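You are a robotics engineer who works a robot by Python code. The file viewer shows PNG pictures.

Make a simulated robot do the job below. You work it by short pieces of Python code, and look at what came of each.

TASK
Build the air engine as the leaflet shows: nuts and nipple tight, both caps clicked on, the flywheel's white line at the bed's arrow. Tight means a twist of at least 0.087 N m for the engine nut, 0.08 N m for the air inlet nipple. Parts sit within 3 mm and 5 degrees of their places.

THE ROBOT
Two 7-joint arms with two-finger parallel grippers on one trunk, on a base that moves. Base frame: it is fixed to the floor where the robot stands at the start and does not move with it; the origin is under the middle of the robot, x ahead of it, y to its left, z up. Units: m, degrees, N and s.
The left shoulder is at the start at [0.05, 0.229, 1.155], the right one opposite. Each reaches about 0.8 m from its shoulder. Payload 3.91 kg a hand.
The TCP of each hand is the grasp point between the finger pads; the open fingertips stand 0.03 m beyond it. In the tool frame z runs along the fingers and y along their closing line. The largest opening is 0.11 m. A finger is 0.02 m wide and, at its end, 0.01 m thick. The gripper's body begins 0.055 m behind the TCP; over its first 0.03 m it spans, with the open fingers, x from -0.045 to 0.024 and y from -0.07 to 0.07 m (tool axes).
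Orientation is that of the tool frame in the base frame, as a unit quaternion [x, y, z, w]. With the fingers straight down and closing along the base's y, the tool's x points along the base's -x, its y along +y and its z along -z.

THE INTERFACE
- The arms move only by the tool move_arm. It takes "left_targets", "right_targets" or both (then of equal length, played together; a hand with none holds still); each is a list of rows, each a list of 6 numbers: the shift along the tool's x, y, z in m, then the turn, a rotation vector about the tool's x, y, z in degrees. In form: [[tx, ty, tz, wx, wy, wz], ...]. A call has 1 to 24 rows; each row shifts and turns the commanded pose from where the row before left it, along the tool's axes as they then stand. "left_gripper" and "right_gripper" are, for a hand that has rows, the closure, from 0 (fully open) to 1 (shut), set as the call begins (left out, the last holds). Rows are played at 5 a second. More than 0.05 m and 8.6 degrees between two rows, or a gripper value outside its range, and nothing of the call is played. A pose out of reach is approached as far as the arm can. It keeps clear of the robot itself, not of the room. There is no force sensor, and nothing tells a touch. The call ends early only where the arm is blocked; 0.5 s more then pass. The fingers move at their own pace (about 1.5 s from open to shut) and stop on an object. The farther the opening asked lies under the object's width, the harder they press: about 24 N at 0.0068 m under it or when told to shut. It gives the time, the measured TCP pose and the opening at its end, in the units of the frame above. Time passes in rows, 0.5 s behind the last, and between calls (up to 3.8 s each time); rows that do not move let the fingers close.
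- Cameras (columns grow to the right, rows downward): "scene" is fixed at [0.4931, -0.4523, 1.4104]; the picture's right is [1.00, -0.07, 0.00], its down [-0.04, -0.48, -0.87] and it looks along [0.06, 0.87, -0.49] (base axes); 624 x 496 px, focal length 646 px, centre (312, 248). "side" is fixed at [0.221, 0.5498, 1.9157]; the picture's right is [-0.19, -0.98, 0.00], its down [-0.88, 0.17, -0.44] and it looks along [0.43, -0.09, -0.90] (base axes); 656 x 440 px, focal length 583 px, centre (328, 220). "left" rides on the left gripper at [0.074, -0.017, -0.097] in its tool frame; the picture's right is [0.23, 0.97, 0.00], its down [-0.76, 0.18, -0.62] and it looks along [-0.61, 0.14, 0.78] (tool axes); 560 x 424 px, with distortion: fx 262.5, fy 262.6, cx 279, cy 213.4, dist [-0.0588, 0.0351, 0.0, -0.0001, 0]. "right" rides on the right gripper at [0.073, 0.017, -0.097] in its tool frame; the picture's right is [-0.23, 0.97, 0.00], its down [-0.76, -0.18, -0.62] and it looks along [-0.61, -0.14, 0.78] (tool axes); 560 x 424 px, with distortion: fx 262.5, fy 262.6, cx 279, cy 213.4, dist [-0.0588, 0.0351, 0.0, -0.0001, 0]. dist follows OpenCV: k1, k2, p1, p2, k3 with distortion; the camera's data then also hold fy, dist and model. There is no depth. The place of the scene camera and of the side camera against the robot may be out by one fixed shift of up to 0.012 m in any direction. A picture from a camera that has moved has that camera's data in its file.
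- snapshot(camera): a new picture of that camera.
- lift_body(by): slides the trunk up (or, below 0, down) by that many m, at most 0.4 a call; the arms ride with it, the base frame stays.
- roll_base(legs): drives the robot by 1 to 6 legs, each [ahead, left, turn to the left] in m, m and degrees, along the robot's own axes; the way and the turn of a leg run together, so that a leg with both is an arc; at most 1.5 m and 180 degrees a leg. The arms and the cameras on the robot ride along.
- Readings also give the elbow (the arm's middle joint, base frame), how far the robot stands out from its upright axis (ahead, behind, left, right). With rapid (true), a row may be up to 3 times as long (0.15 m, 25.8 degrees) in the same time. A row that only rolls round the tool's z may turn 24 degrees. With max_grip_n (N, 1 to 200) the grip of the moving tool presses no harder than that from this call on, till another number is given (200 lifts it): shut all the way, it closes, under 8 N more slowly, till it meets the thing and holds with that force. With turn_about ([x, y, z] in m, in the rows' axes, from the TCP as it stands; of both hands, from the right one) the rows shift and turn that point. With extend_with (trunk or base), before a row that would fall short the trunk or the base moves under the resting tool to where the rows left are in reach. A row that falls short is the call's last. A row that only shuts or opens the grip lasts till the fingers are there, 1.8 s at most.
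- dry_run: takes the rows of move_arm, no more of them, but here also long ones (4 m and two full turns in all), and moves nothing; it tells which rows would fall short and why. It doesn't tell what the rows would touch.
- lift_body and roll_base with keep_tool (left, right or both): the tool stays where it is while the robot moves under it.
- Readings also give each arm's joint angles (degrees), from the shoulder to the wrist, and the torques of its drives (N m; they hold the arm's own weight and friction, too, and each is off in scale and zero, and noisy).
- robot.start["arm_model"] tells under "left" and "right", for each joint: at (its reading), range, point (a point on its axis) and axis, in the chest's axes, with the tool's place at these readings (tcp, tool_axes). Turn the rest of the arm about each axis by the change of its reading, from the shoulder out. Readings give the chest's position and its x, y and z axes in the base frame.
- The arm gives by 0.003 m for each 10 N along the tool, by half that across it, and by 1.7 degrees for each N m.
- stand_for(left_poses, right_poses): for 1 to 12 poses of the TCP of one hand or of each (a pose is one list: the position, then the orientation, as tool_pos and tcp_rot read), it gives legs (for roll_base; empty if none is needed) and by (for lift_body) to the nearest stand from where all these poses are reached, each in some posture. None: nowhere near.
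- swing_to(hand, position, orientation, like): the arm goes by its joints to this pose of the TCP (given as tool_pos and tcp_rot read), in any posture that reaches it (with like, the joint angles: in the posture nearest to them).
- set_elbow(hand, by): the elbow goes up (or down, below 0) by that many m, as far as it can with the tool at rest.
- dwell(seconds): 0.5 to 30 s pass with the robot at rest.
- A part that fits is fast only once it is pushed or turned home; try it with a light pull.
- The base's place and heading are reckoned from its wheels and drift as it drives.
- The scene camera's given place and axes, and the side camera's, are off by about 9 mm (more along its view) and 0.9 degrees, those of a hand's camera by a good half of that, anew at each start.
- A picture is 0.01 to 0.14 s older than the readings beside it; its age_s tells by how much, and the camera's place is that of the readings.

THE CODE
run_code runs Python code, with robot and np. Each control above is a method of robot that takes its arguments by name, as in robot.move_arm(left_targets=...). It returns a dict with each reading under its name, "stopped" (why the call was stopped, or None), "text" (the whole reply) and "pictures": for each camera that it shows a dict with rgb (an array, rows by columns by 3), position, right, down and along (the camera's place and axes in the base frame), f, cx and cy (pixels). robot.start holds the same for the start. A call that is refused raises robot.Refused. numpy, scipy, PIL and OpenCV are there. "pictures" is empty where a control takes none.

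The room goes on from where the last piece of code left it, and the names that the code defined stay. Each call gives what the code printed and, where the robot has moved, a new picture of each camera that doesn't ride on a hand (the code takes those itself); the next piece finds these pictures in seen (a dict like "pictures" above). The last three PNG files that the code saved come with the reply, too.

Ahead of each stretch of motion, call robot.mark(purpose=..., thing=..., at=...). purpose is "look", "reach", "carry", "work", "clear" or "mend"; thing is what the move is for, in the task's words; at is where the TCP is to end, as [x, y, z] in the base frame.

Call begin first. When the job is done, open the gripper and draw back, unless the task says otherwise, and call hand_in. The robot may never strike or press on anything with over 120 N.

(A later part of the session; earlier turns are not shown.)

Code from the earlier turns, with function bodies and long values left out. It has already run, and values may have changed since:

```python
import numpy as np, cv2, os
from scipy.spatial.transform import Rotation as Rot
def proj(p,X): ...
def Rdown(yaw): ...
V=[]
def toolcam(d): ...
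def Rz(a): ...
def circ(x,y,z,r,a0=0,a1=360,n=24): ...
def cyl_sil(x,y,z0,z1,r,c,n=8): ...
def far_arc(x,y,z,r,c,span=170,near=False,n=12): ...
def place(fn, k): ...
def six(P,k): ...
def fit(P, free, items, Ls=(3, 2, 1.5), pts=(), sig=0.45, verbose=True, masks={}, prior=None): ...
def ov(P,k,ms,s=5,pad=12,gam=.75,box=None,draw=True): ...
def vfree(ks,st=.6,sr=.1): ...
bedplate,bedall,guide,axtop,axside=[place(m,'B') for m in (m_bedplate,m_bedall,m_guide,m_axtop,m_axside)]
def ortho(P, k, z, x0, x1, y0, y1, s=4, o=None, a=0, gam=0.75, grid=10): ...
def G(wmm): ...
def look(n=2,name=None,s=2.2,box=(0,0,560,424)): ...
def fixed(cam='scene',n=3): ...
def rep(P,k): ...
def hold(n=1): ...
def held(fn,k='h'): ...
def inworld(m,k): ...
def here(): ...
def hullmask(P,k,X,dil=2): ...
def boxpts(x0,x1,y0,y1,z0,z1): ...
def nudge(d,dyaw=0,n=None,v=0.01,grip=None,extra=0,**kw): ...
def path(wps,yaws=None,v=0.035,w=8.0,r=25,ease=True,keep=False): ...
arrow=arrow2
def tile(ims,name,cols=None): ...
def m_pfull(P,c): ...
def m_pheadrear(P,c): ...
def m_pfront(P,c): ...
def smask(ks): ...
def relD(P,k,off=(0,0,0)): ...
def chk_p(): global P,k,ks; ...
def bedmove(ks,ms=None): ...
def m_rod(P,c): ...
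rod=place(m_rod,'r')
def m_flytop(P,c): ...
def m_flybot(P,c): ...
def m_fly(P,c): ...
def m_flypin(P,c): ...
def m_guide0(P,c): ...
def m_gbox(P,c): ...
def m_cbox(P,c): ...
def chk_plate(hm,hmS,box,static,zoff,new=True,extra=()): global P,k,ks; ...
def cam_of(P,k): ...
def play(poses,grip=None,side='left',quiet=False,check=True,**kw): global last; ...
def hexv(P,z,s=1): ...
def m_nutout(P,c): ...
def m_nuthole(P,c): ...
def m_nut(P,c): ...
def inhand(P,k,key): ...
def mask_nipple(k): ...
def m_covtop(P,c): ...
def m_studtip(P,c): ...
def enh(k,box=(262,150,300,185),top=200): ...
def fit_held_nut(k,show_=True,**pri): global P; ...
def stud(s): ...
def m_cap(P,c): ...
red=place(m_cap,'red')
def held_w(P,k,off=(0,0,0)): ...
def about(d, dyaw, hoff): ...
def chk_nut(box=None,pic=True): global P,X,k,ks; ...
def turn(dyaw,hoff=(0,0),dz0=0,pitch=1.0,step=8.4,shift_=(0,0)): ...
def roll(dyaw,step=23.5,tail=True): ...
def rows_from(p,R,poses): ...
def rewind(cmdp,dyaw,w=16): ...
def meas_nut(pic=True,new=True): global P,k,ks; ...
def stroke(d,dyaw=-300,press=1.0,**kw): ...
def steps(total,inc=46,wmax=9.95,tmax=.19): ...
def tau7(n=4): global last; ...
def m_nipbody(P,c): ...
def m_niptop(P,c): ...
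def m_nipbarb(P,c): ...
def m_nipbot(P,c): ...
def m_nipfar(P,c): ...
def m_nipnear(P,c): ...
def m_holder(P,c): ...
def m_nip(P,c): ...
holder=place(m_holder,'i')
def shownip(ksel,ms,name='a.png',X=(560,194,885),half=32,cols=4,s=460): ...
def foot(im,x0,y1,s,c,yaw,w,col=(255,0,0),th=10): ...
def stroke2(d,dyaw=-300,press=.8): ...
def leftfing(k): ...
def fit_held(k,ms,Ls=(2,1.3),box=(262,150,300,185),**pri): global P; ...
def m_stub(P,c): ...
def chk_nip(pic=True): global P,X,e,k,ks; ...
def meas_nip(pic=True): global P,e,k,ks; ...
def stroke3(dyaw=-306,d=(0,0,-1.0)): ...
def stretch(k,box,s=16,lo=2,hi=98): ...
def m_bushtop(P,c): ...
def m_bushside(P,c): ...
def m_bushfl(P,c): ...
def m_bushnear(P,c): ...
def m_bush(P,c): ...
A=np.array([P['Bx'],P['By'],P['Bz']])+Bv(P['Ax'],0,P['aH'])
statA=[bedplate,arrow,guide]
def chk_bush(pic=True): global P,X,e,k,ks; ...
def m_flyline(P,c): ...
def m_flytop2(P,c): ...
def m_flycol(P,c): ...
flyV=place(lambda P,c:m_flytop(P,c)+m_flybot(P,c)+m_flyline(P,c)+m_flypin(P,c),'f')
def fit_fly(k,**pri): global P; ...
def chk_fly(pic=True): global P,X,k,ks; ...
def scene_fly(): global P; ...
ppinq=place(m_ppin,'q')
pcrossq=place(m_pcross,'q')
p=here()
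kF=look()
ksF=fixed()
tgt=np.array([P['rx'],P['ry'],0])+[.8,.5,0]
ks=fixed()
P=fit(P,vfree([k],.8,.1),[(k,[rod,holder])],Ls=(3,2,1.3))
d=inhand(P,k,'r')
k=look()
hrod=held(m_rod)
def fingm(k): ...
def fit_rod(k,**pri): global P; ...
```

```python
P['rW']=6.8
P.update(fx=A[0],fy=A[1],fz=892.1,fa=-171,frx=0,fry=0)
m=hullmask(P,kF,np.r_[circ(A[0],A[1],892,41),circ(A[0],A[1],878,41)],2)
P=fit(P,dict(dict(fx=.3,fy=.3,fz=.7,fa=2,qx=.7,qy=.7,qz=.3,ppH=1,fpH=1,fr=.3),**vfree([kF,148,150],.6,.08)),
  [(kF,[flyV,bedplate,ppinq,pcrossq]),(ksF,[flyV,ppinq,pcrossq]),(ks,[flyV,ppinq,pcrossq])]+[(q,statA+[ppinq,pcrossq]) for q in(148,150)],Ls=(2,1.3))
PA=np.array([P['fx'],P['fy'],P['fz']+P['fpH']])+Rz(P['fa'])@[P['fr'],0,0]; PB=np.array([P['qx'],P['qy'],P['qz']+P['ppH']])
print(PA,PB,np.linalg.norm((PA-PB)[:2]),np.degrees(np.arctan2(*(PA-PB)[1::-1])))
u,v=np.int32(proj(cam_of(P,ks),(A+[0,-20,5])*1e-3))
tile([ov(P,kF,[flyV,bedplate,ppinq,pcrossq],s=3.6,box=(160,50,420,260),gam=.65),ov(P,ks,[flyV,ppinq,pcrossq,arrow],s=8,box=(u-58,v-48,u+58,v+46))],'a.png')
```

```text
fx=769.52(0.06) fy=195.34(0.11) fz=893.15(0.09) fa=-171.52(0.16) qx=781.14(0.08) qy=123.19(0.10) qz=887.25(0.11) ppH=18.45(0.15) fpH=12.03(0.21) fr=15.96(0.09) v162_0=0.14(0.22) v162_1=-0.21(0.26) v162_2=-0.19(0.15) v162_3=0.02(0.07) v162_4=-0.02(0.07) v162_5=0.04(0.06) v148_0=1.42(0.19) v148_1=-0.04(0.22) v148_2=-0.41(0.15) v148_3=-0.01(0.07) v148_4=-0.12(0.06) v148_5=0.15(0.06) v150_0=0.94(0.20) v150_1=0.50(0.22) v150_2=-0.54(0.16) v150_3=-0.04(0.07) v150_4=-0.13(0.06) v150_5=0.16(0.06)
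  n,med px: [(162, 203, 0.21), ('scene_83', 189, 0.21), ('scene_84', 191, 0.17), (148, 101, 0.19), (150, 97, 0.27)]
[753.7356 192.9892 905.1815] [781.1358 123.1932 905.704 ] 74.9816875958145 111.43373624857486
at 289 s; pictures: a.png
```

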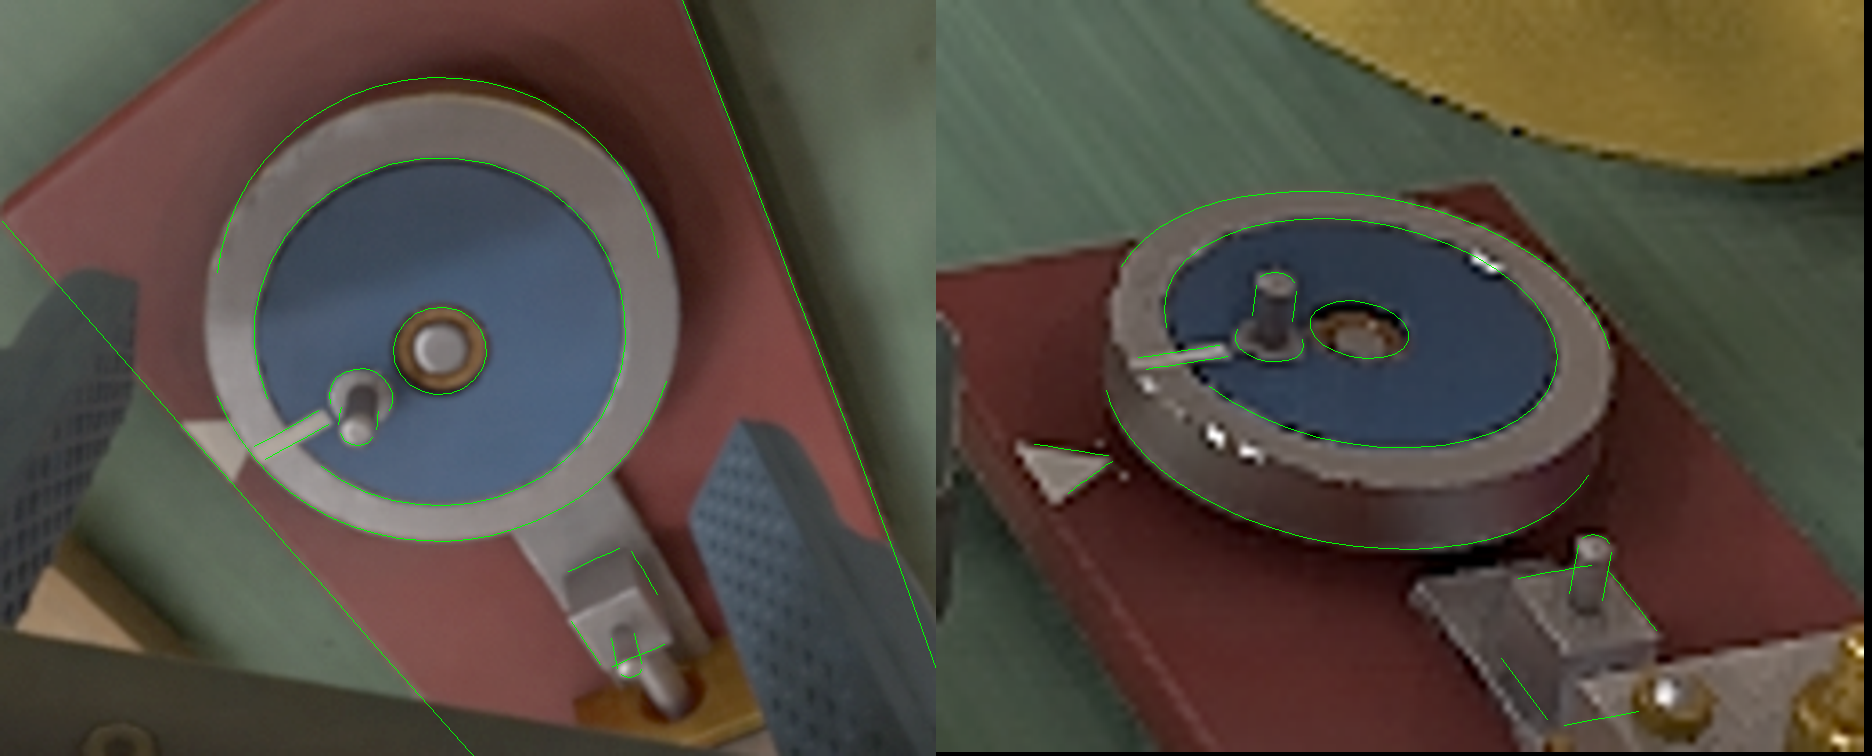

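```python
M=(PA+PB)/2; ang=np.degrees(np.arctan2(*(PA-PB)[1::-1]))
robot.mark(purpose='carry',thing='connecting rod',at=[round(M[0]/1e3,4),round(M[1]/1e3,4),.924])
yw=ang-P['ha']; h=np.array([P['hx'],P['hy'],0]); tgt=M-Rz(yw)@h+[0,0,0]; tgt[2]=940
p=here()
play(path([[p[0],p[1],960],[tgt[0],tgt[1],962],tgt],yw,r=20))
def rodmask(kc,kv):
    L=P['rL']/2; m=0
    for q in (np.r_[circ(L,0,0,8.5),circ(L,0,-4,8.5)],np.r_[circ(-L,0,0,7),circ(-L,0,-4,7)],boxpts(-L,L,-4,4,-4,0)):
        m=m|hullmask(P,kc,np.array([held_w(P,kv,a) for a in q]),1)
    return m
flyS=place(lambda P,c:m_flytop(P,c)+m_flybot(P,c)+m_flyline(P,c),'f')
def chk_rod(pic=True):
    global P,k,ks,XA,XB
    k=look(); ks=fixed()
    fit_rod(k,hx=.4,hy=.2,hz=.3,ha=.3,hry=1,hrx=.5)
    P=fit(P,vfree([k],.6,.08),[(k,[flyS,bedplate,arrow])],Ls=(3,2,1.3),masks={k:rodmask(k,k)},verbose=False); rep(P,k)
    XA=held_w(P,k,(37.5,0,-4)); XB=held_w(P,k,(-37.5,0,-4)); print('A - pin',np.round(XA-PA,2),' B - pin',np.round(XB-PB,2))
    u,v=np.int32(proj(cam_of(P,ks),(M+[0,0,0])*1e-3))
    if pic: tile([ov(P,k,[flyV,bedplate,arrow,inworld(hrod,k)],s=4.4,box=(200,20,400,230),gam=.65),ov(P,ks,[inworld(hrod,k),flyV,ppinq],s=12,box=(u-40,v-38,u+40,v+38))],'a.png')
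chk_rod()
```

```text
t291.4 pos [0.7674 0.1596 0.9409] yaw -68.56 err mm [0.44 0.43 0.9 ] rot [0.06 0.09 0.14] w 0.006 stop None
   q [-48.7, 117.7, 27.6, 95.1, 107.3, -65.3, -28.5] tau [10.36, 6.33, 5.14, -1.32, -0.14, 0.12, -0.07]
hx=1.04(0.14) hy=0.04(0.12) hz=-26.66(0.29) ha=180.26(0.21) hry=-1.08(0.77) hrx=0.25(0.48)
  n,med px: [(('f', 166), 38, 0.31)]
view 166 tool [767.79 160.01 939.84] yaw -68.60 tilt [0.24 0.02] | -cmd [ 0.82  0.84 -0.16] [0.24 0.02 0.1 ] | raw [-0.3 -0.5 -2. ] read [-0.4 -0.4  1.1] fk [-0.7 -1.   1.4]
A - pin [0.67 0.98 3.44]  B - pin [0.94 1.08 4.03]
at 291 s; pictures: scene, side, a.png
```

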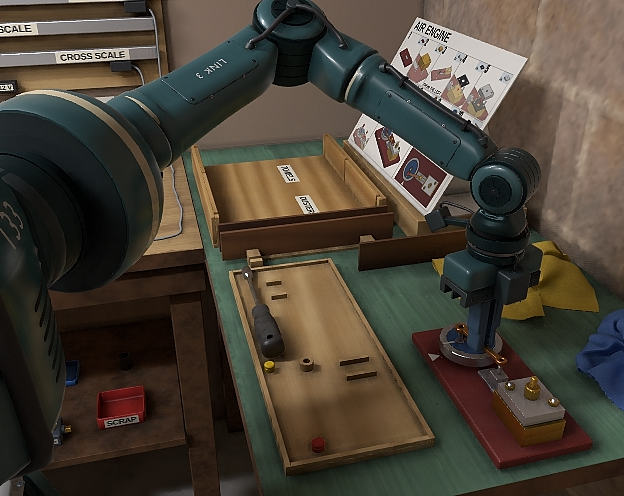

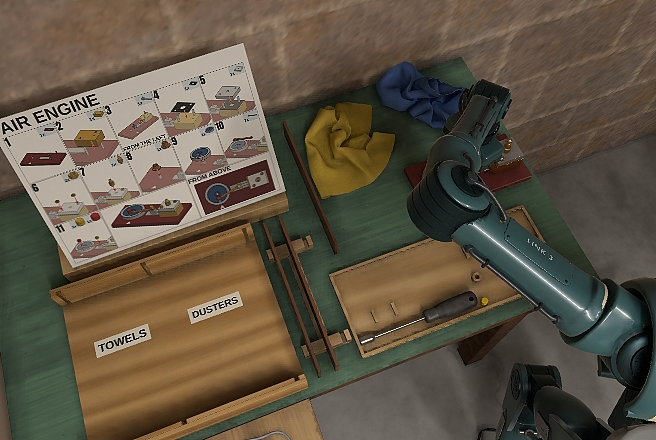

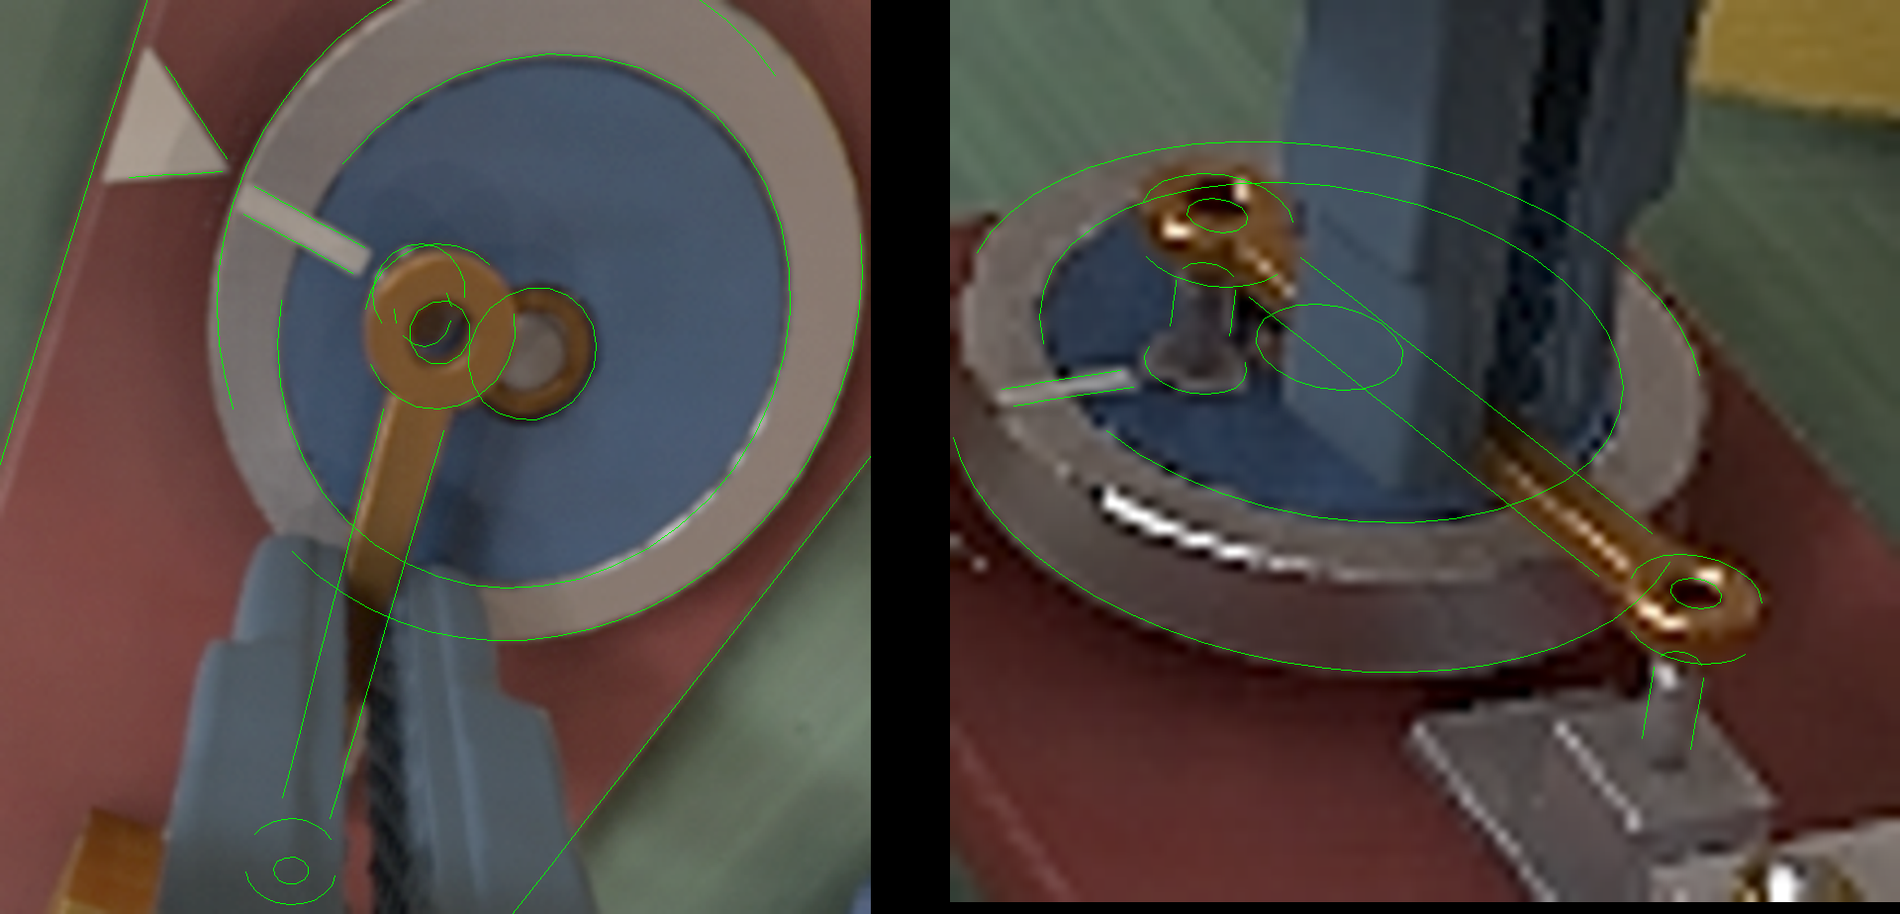

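```python
nudge([-.6,-.7,-2.8],dyaw=-.15,n=2)
P.update(hry=-.3)
chk_rod()
```

```text
t292.3 pos [0.7666 0.1592 0.9386] yaw -68.56 err mm [0.24 0.73 1.4 ] rot [0.06 0.09 0.29] w 0.006 stop None
   q [-48.9, 117.7, 27.5, 95.3, 107.1, -64.8, -28.2] tau [9.97, 6.76, 5.15, -1.45, -0.13, 0.1, -0.03]
hx=1.07(0.14) hy=0.07(0.12) hz=-26.67(0.29) ha=180.24(0.21) hry=-0.95(0.77) hrx=0.35(0.48)
  n,med px: [(('f', 167), 38, 0.42)]
view 167 tool [766.64 159.24 937.51] yaw -68.58 tilt [0.23 0.02] | -cmd [0.27 0.77 0.31] [0.23 0.02 0.27] | raw [-0.7 -0.7 -0.5] read [-0.  -0.   1.1] fk [-0.  -0.8  1.6]
A - pin [-0.45  0.2   1.17]  B - pin [-0.17  0.3   1.62]
at 292 s; pictures: scene, side, a.png
```

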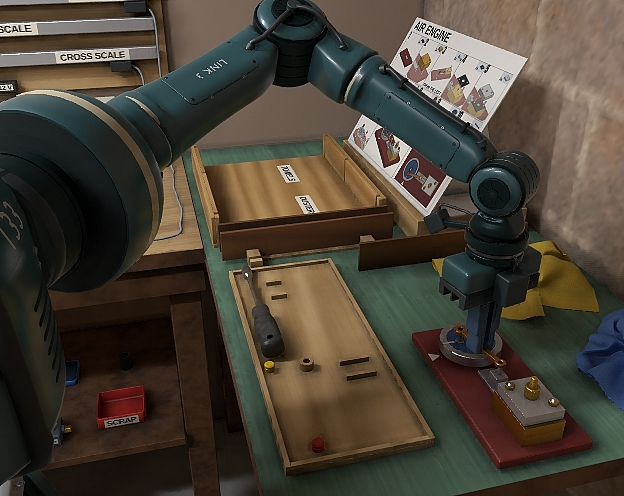

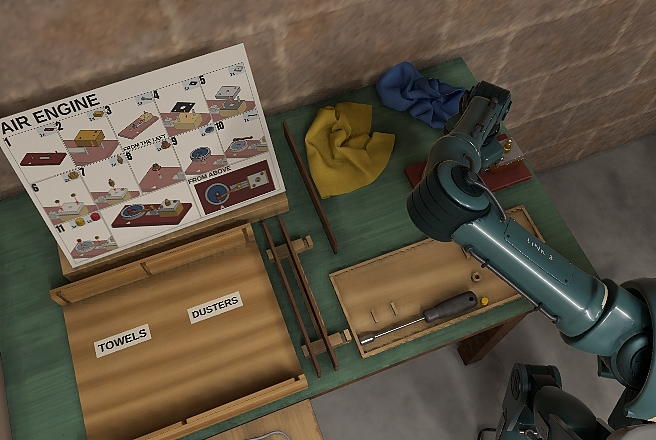

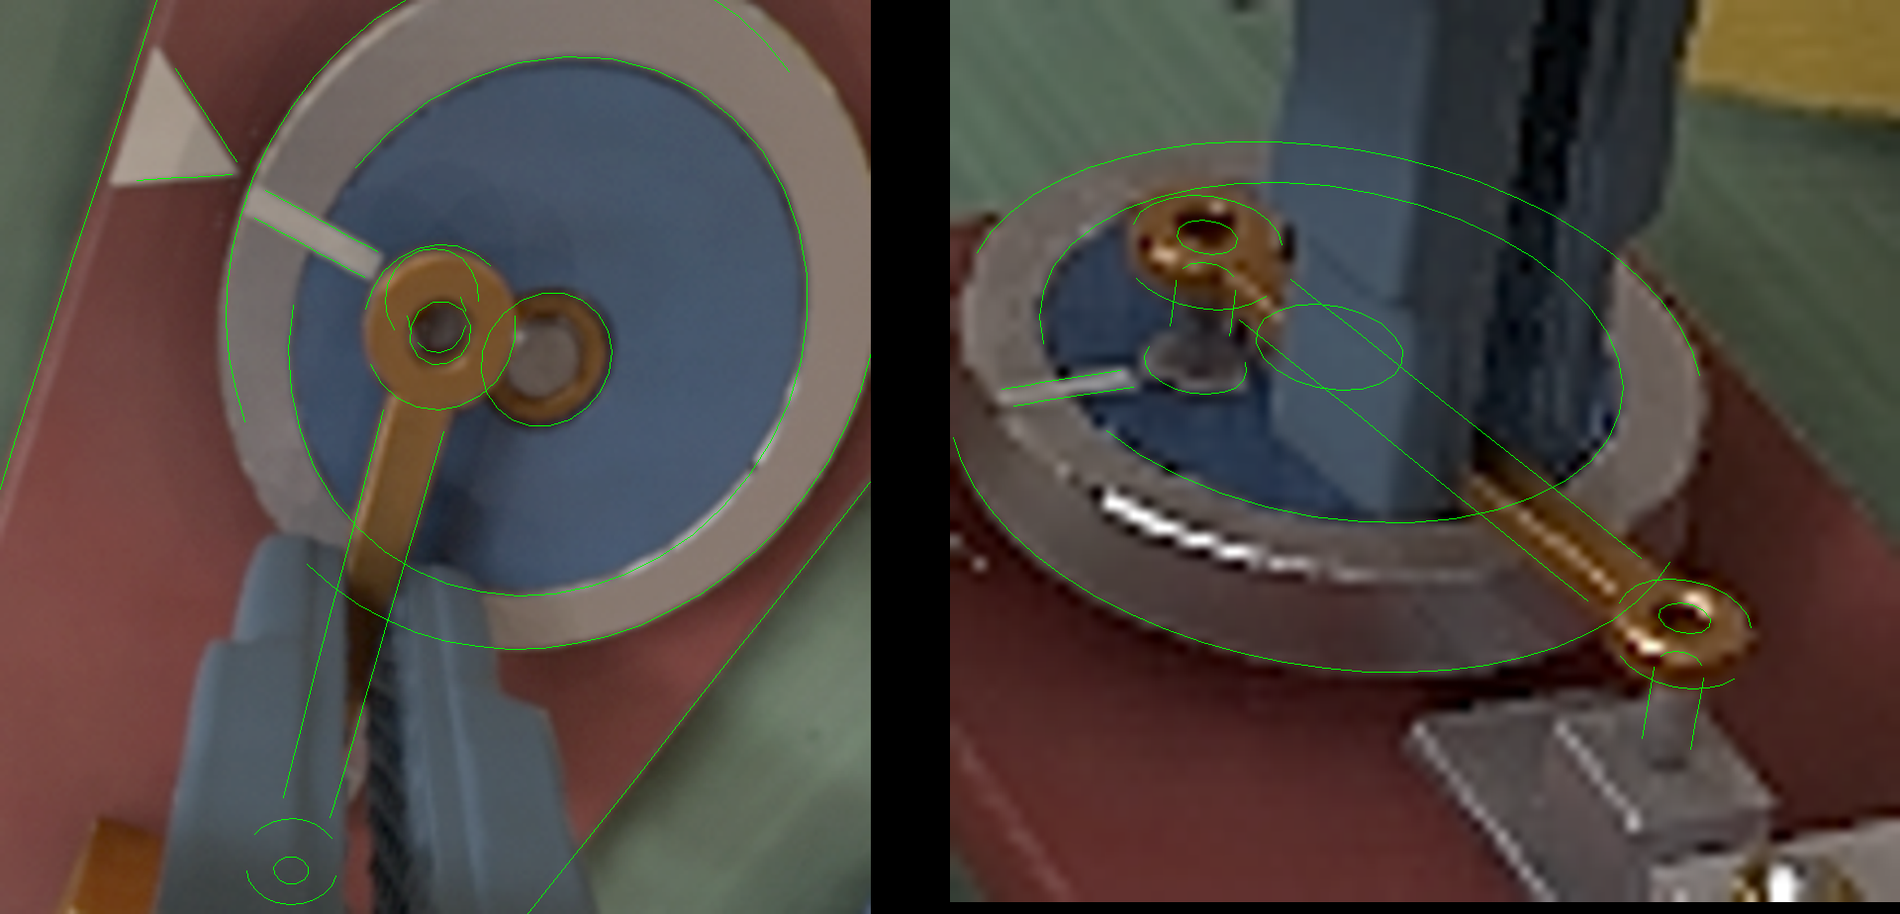

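```python
nudge([.2,-.1,-5.0],n=3)
P.update(hry=-.3)
chk_rod()
```

```text
t293.2 pos [0.7679 0.1587 0.9326] yaw -68.65 err mm [1.34 0.33 0.4 ] rot [0.  0.  0.2] w 0.006 stop None
   q [-49.7, 117.9, 27.4, 95.3, 106.9, -64.0, -28.1] tau [9.24, 5.93, 4.99, -1.23, 0.17, -0.05, 0.02]
hx=1.55(0.12) hy=0.12(0.12) hz=-26.73(0.29) ha=180.30(0.22) hry=-0.36(0.82) hrx=0.47(0.49)
  n,med px: [(('f', 168), 38, 0.44)]
view 168 tool [766.97 158.81 932.5 ] yaw -68.76 tilt [ 0.12 -0.03] | -cmd [0.41 0.44 0.3 ] [ 0.12 -0.03  0.09] | raw [-1.8 -1.2  0.1] read [ 0.9 -0.1  0.1] fk [-0.8 -0.7  0.9]
A - pin [ 0.2  -0.65 -3.59]  B - pin [ 0.33 -0.61 -3.76]
at 293 s; pictures: scene, side, a.png
```

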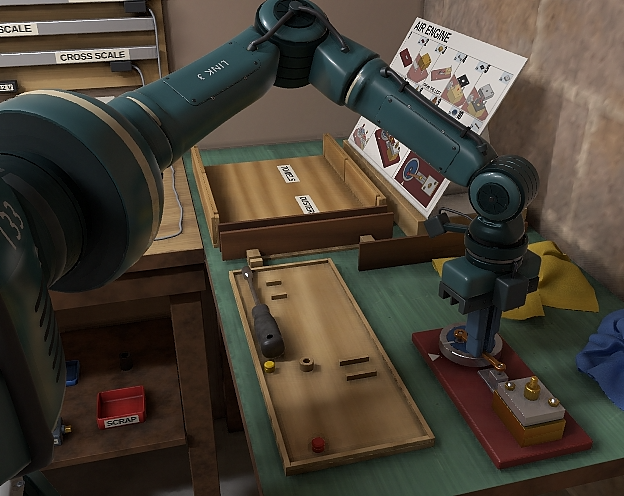

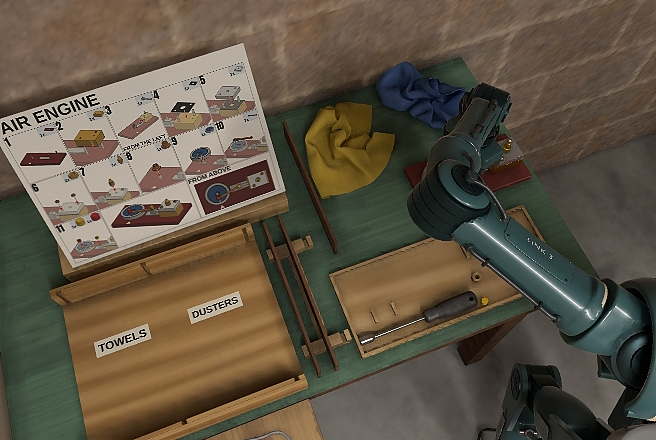

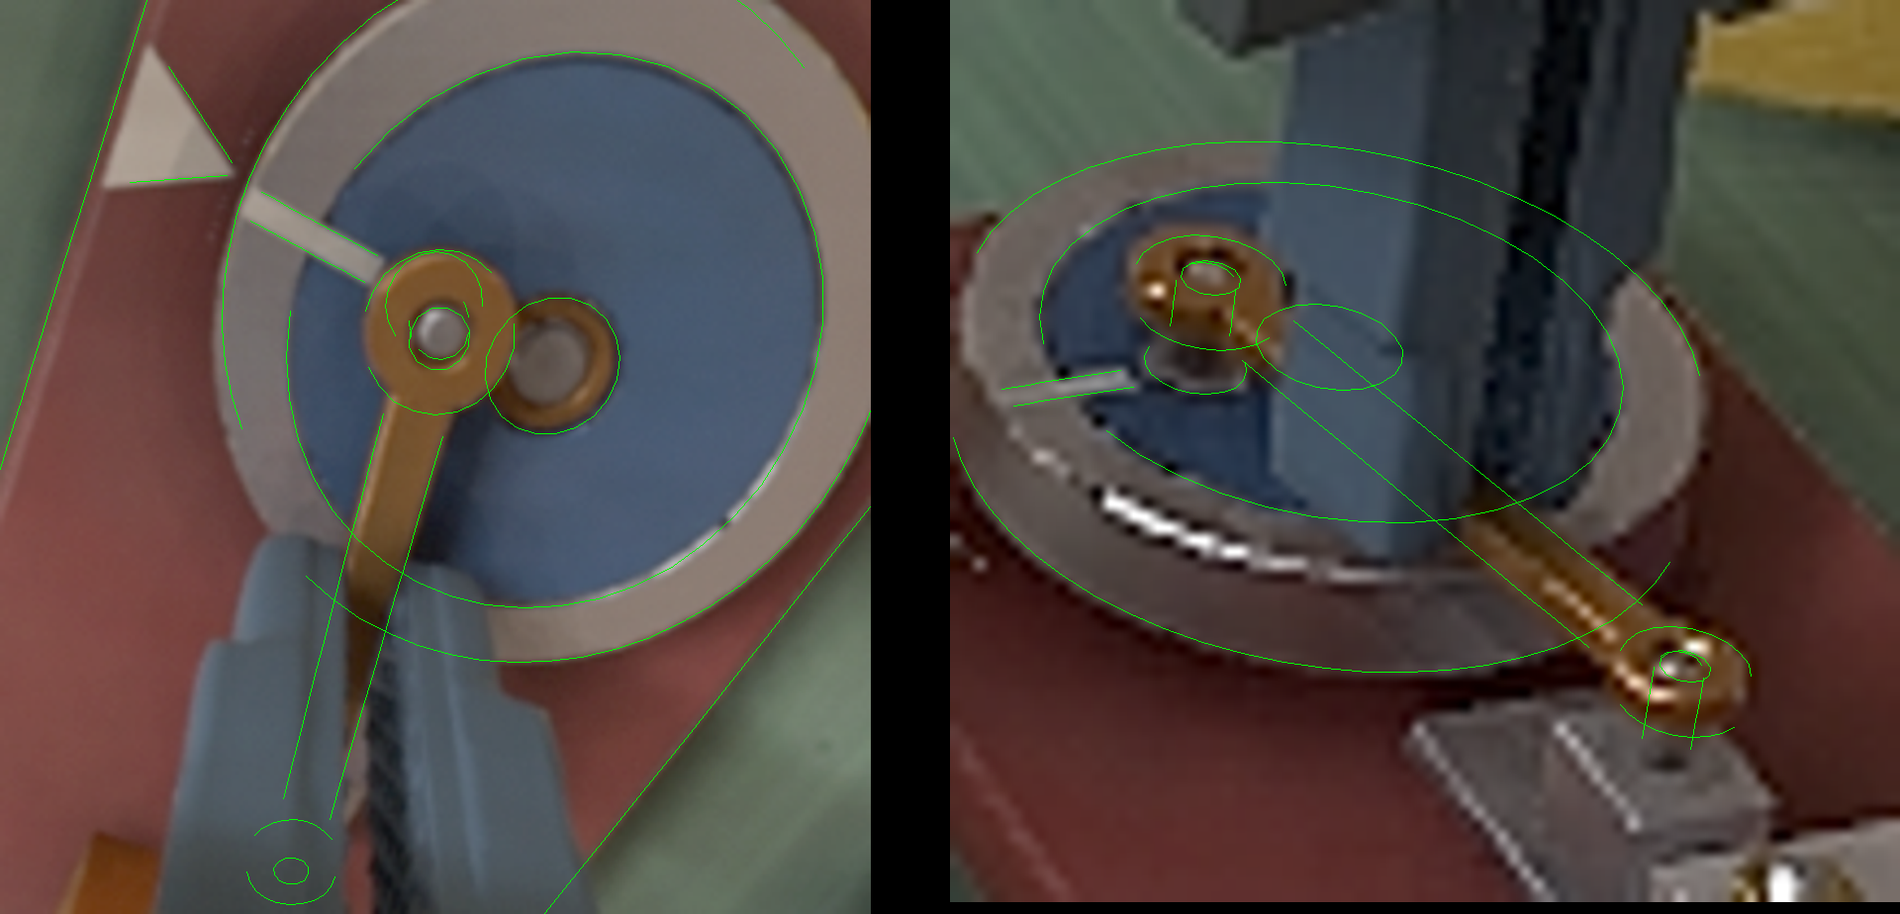

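```python
nudge([0,.2,-9.5],n=4)
P.update(hry=-.3)
chk_rod(); print('rod bottom z',XA[2],XB[2])
```

```text
t294.2 pos [0.7672 0.1564 0.9255] yaw -68.65 err mm [ 0.64 -2.17  2.8 ] rot [0.  0.  0.2] w 0.006 stop None
   q [-51.1, 118.1, 27.5, 95.0, 106.7, -62.6, -28.1] tau [7.02, 5.38, 3.96, -0.63, 0.29, 0.24, -0.02]
hx=1.58(0.11) hy=0.18(0.12) hz=-26.82(0.29) ha=180.06(0.22) hry=-0.60(0.82) hrx=0.48(0.49)
  n,med px: [(('f', 169), 37, 0.33)]
view 169 tool [766.87 158.67 924.64] yaw -68.81 tilt [ 0.09 -0.02] | -cmd [0.31 0.1  1.94] [ 0.09 -0.02  0.04] | raw [-0.7 -1.9 -0.9] read [ 0.3 -2.3  0.9] fk [-0.6 -1.2  0.4]
A - pin [  0.35  -0.75 -11.72]  B - pin [  0.12  -0.86 -11.55]
rod bottom z 893.4624198565405 894.157254185953
at 294 s; pictures: scene, side, a.png
```

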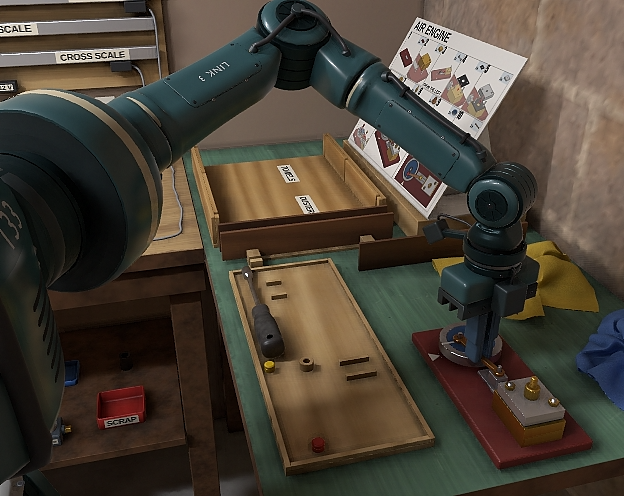

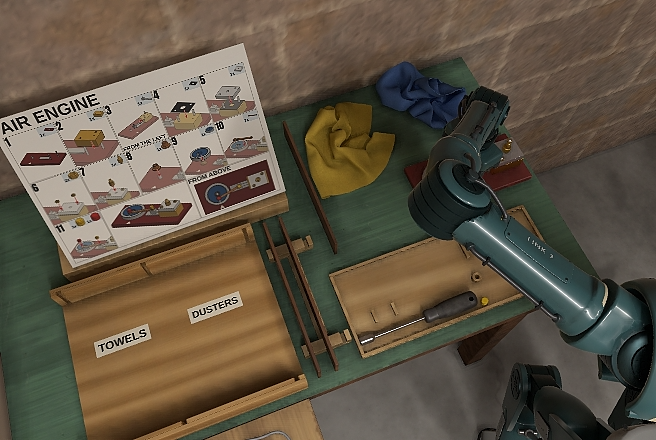

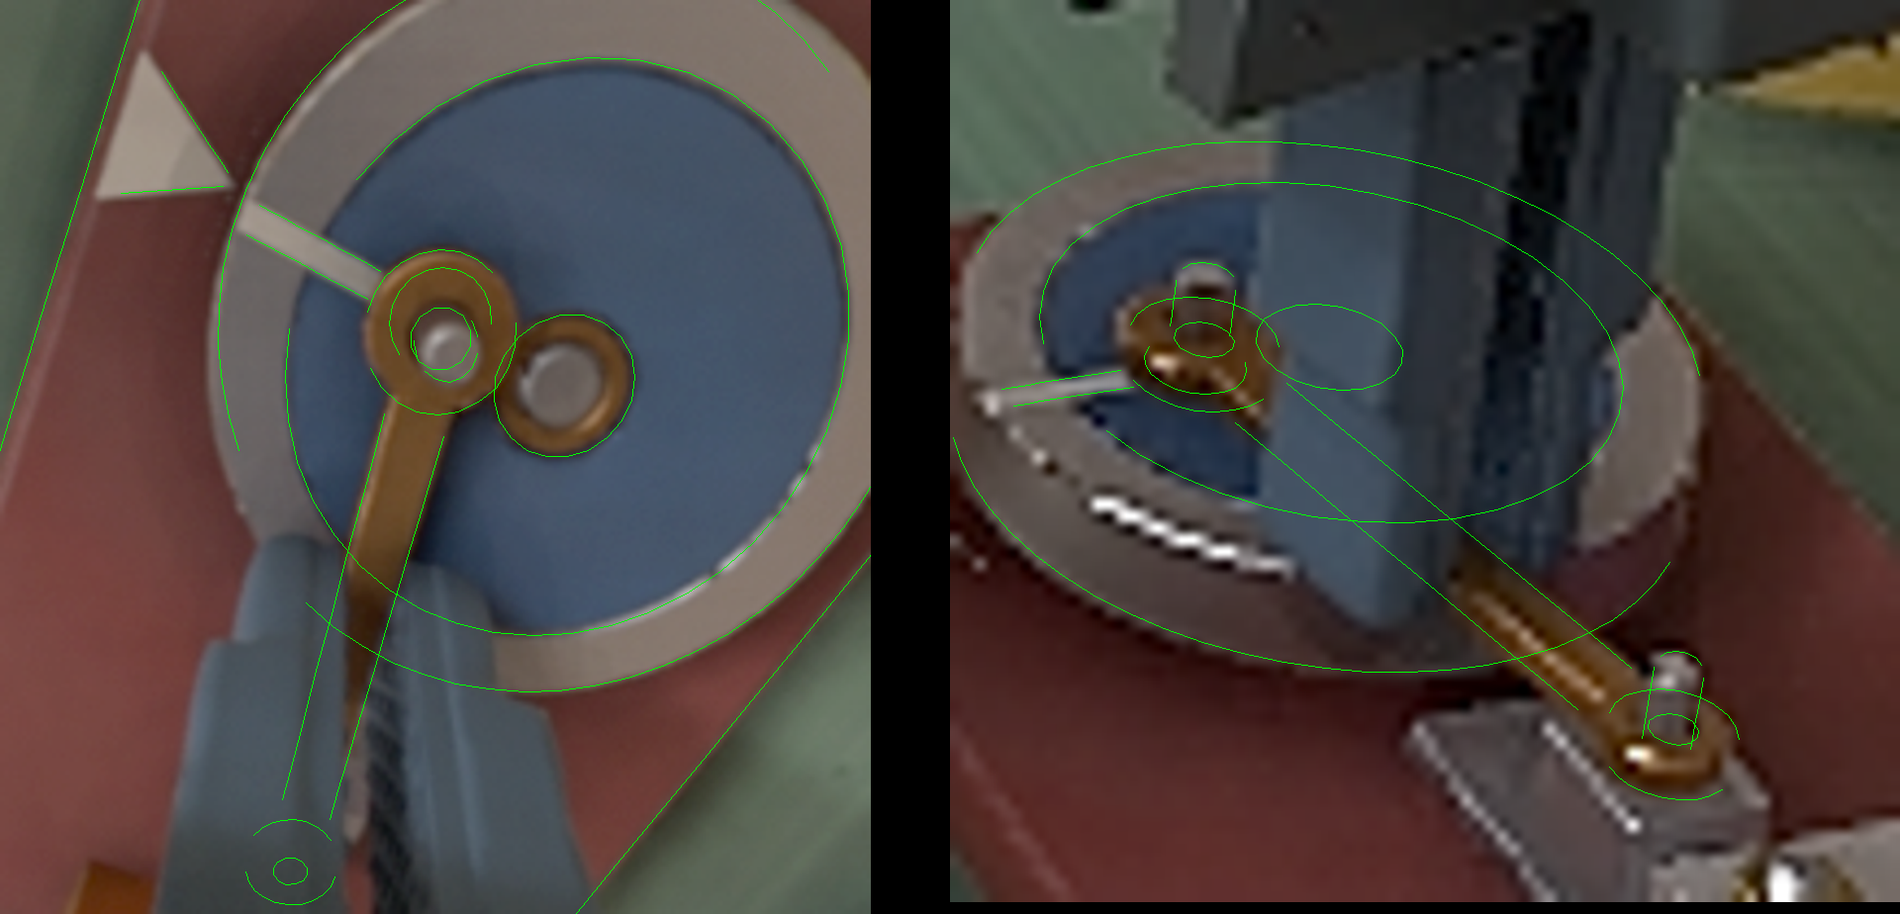

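```python
P.update(yelx=507.5,yely=190,yelz=875.9,yela=0,kH=9,kR=7,kt=6.2)
def m_capt(P,c): return [circ(0,0,0,P['kt'],n=16)]
def m_capo(P,c): return [far_arc(0,0,-.6,P['kR'],c,170,n=12),far_arc(0,0,-P['kH'],P['kR'],c,150,near=True,n=10)]+cyl_sil(0,0,-P['kH']+1,-1.5,P['kR'],c,n=4)
def m_cap2(P,c): return m_capo(P,c)+[far_arc(0,0,0,P['kt'],c,150,near=True,n=8)]
red2=place(m_cap2,'red'); yel=place(m_cap2,'yel')
shownip([48,49,110,111,114,ks],[red2],X=(554.6,51.1,872),half=16,cols=3,s=500)
shownip([18,23,110,111,163,ks],[yel],X=(507.5,190,872),half=16,cols=3,s=500,name='b.png')
def pose7(p,yaw): return list(np.array(p)*1e-3)+list(Rot.from_matrix(Rdown(yaw)).as_quat())
for nm,ps in dict(red=[pose7([554.6,51.1,899],-60),pose7([554.6,51.1,925],-60),pose7([753.7,193,960],-60),pose7([753.7,193,925],-60)],
                  yel=[pose7([507.5,190,899],-80),pose7([507.5,190,935],-80),pose7([781,123,960],-80),pose7([781,123,925],-80)]).items():
    print(nm,robot.stand_for(left_poses=ps)['text'])
print(robot.start['arm_model']['left'])
```

```text
red legs: []
by: 0.0
yel legs: []
by: 0.1
{'at': [-20.46, 127.26, 47.25, 118.23, 130.25, -90.26, 50.28], 'range': [[-66.0, 170.0], [-23.0, 147.0], [-147.0, 147.0], [2.0, 144.0], [-164.0, 164.0], [-115.0, 115.0], [-172.0, 172.0]], 'point': [[0.05, 0.1646, 0.0], [0.05, 0.229, 0.0], [0.0697, 0.303, 0.0527], [0.1324, 0.4668, 0.182], [0.2056, 0.4029, 0.1954], [0.3362, 0.2462, 0.1965], [0.3362, 0.2462, 0.1415]], 'axis': [[0.0, -1.0, 0.0], [0.9369, 0.0, -0.3496], [-0.2116, -0.7959, -0.5672], [0.4991, 0.411, -0.7629], [-0.6403, 0.7681, -0.0051], [-0.7682, -0.6403, -0.0004], [-0.0007, 0.0002, 1.0]], 'slides': [False, False, False, False, False, False, False], 'tcp': [0.3363, 0.2462, 0.0065], 'tool_axes': [[-1.0, -0.0015, -0.0007], [-0.0015, 1.0, -0.0002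], [0.0007, -0.0002, -1.0]]}
at 294 s; pictures: scene, side, a.png, b.png
```

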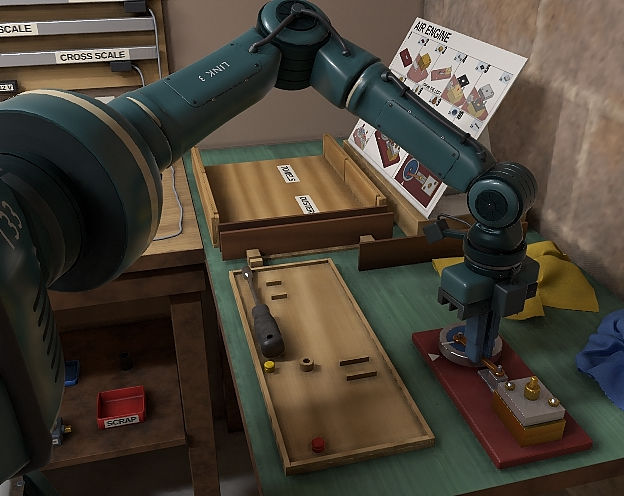

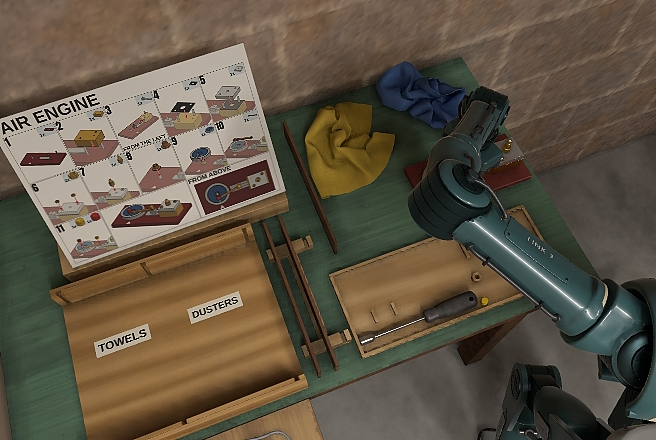

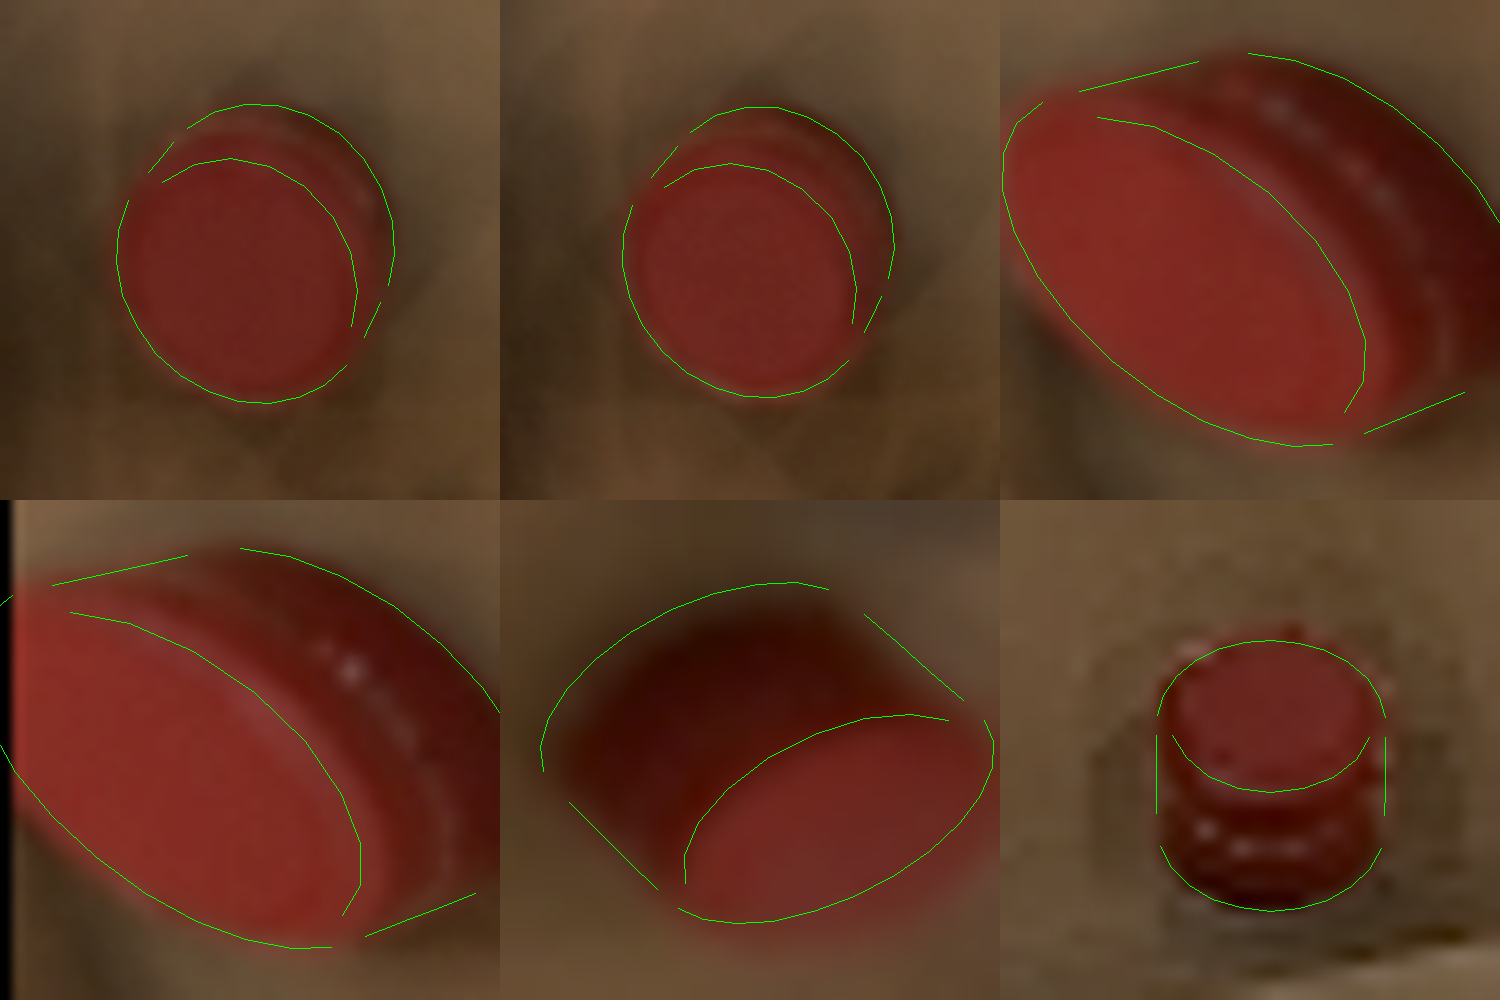

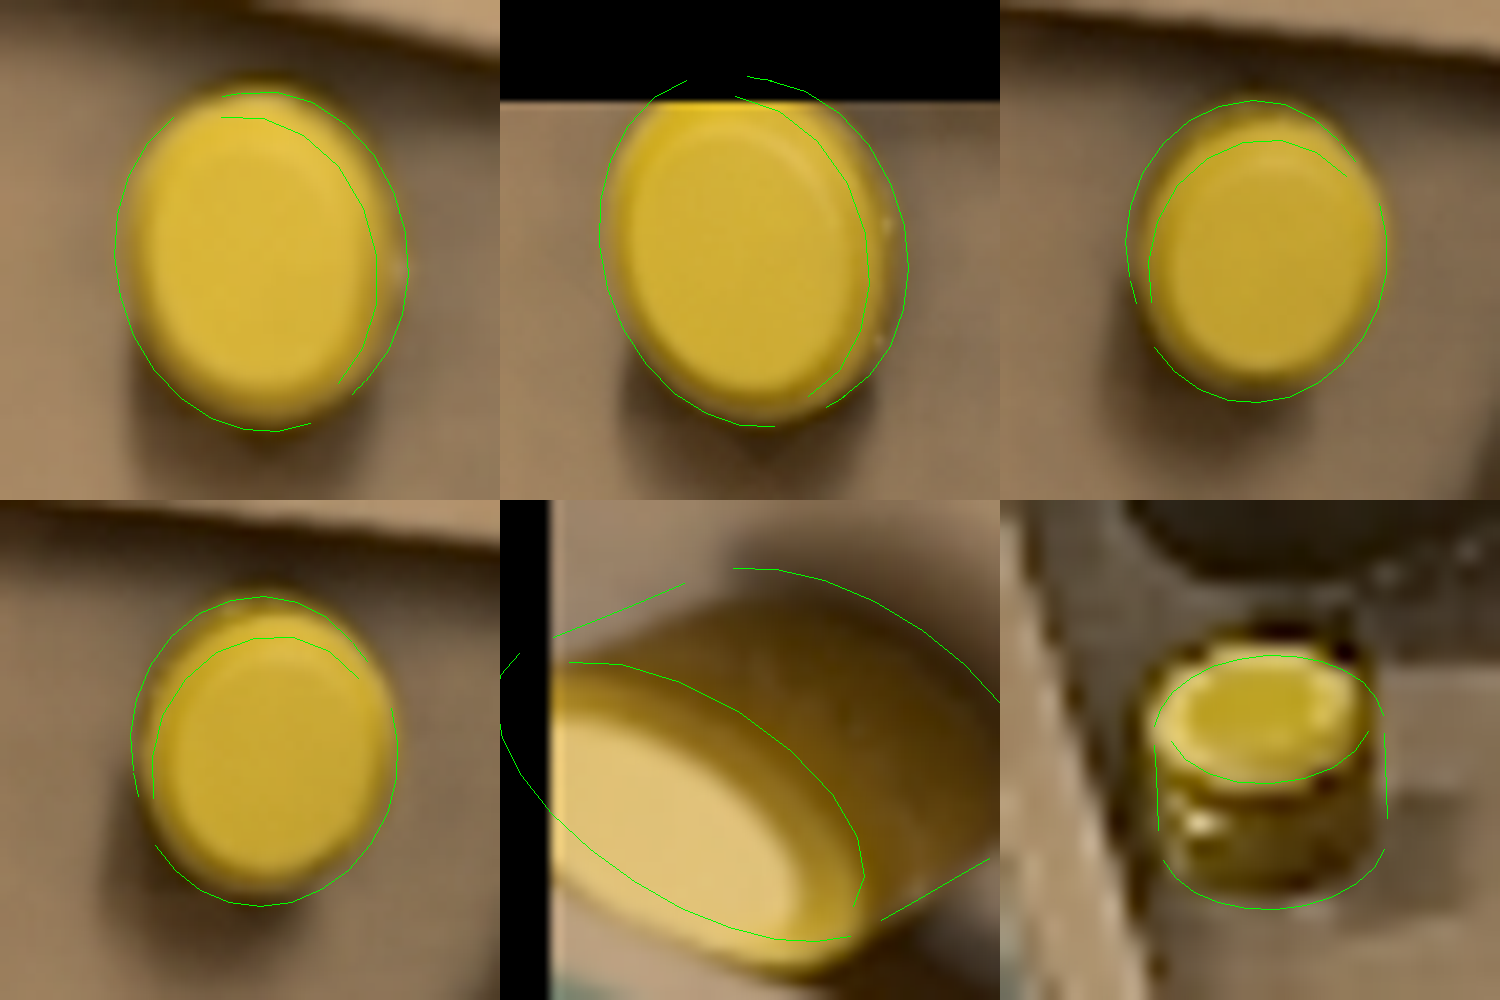

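```python
P=fit(P,dict(redx=1,redy=1,redz=1,kR=.3,kH=.7,kt=.5),[(q,[red2]) for q in(48,49,110,111,ks)],Ls=(2,1.3))
RED=dict(kR=P['kR'],kH=P['kH'],kt=P['kt'])
Q=fit(dict(P,kt=5.6),dict(yelx=1,yely=1,yelz=1,kR=.4,kH=.7,kt=.5),[(q,[yel]) for q in(18,23,110,111,ks)],Ls=(2,1.3))
YEL=dict(kR=Q['kR'],kH=Q['kH'],kt=Q['kt']); P.update({a:Q[a] for a in('yelx','yely','yelz')})
ims=[foot(ortho(P,q,871,515,595,10,90,s=7),515,90,7,(P['redx'],P['redy']),-80,24) for q in (49,ks,110)]
ims+=[foot(ortho(P,q,z,470,550,150,230,s=7),470,230,7,(P['yelx'],P['yely']),-80,22) for q,z in ((110,871),(110,883),(18,883))]
tile(ims,'a.png',3)
```

```text
redx=554.50(0.05) redy=51.13(0.05) redz=876.35(0.13) kR=7.12(0.04) kH=9.48(0.18) kt=7.26(0.08)
  n,med px: [(48, 40, 0.24), (49, 41, 0.25), (110, 41, 0.17), (111, 32, 0.19), ('scene_88', 41, 0.24)]
yelx=507.20(0.04) yely=190.09(0.03) yelz=876.11(0.24) kR=6.68(0.03) kH=8.85(0.34) kt=5.17(0.06)
  n,med px: [(18, 37, 0.2), (23, 28, 0.51), (110, 33, 0.16), (111, 38, 0.32), ('scene_88', 41, 0.23)]
at 294 s; pictures: a.png
```

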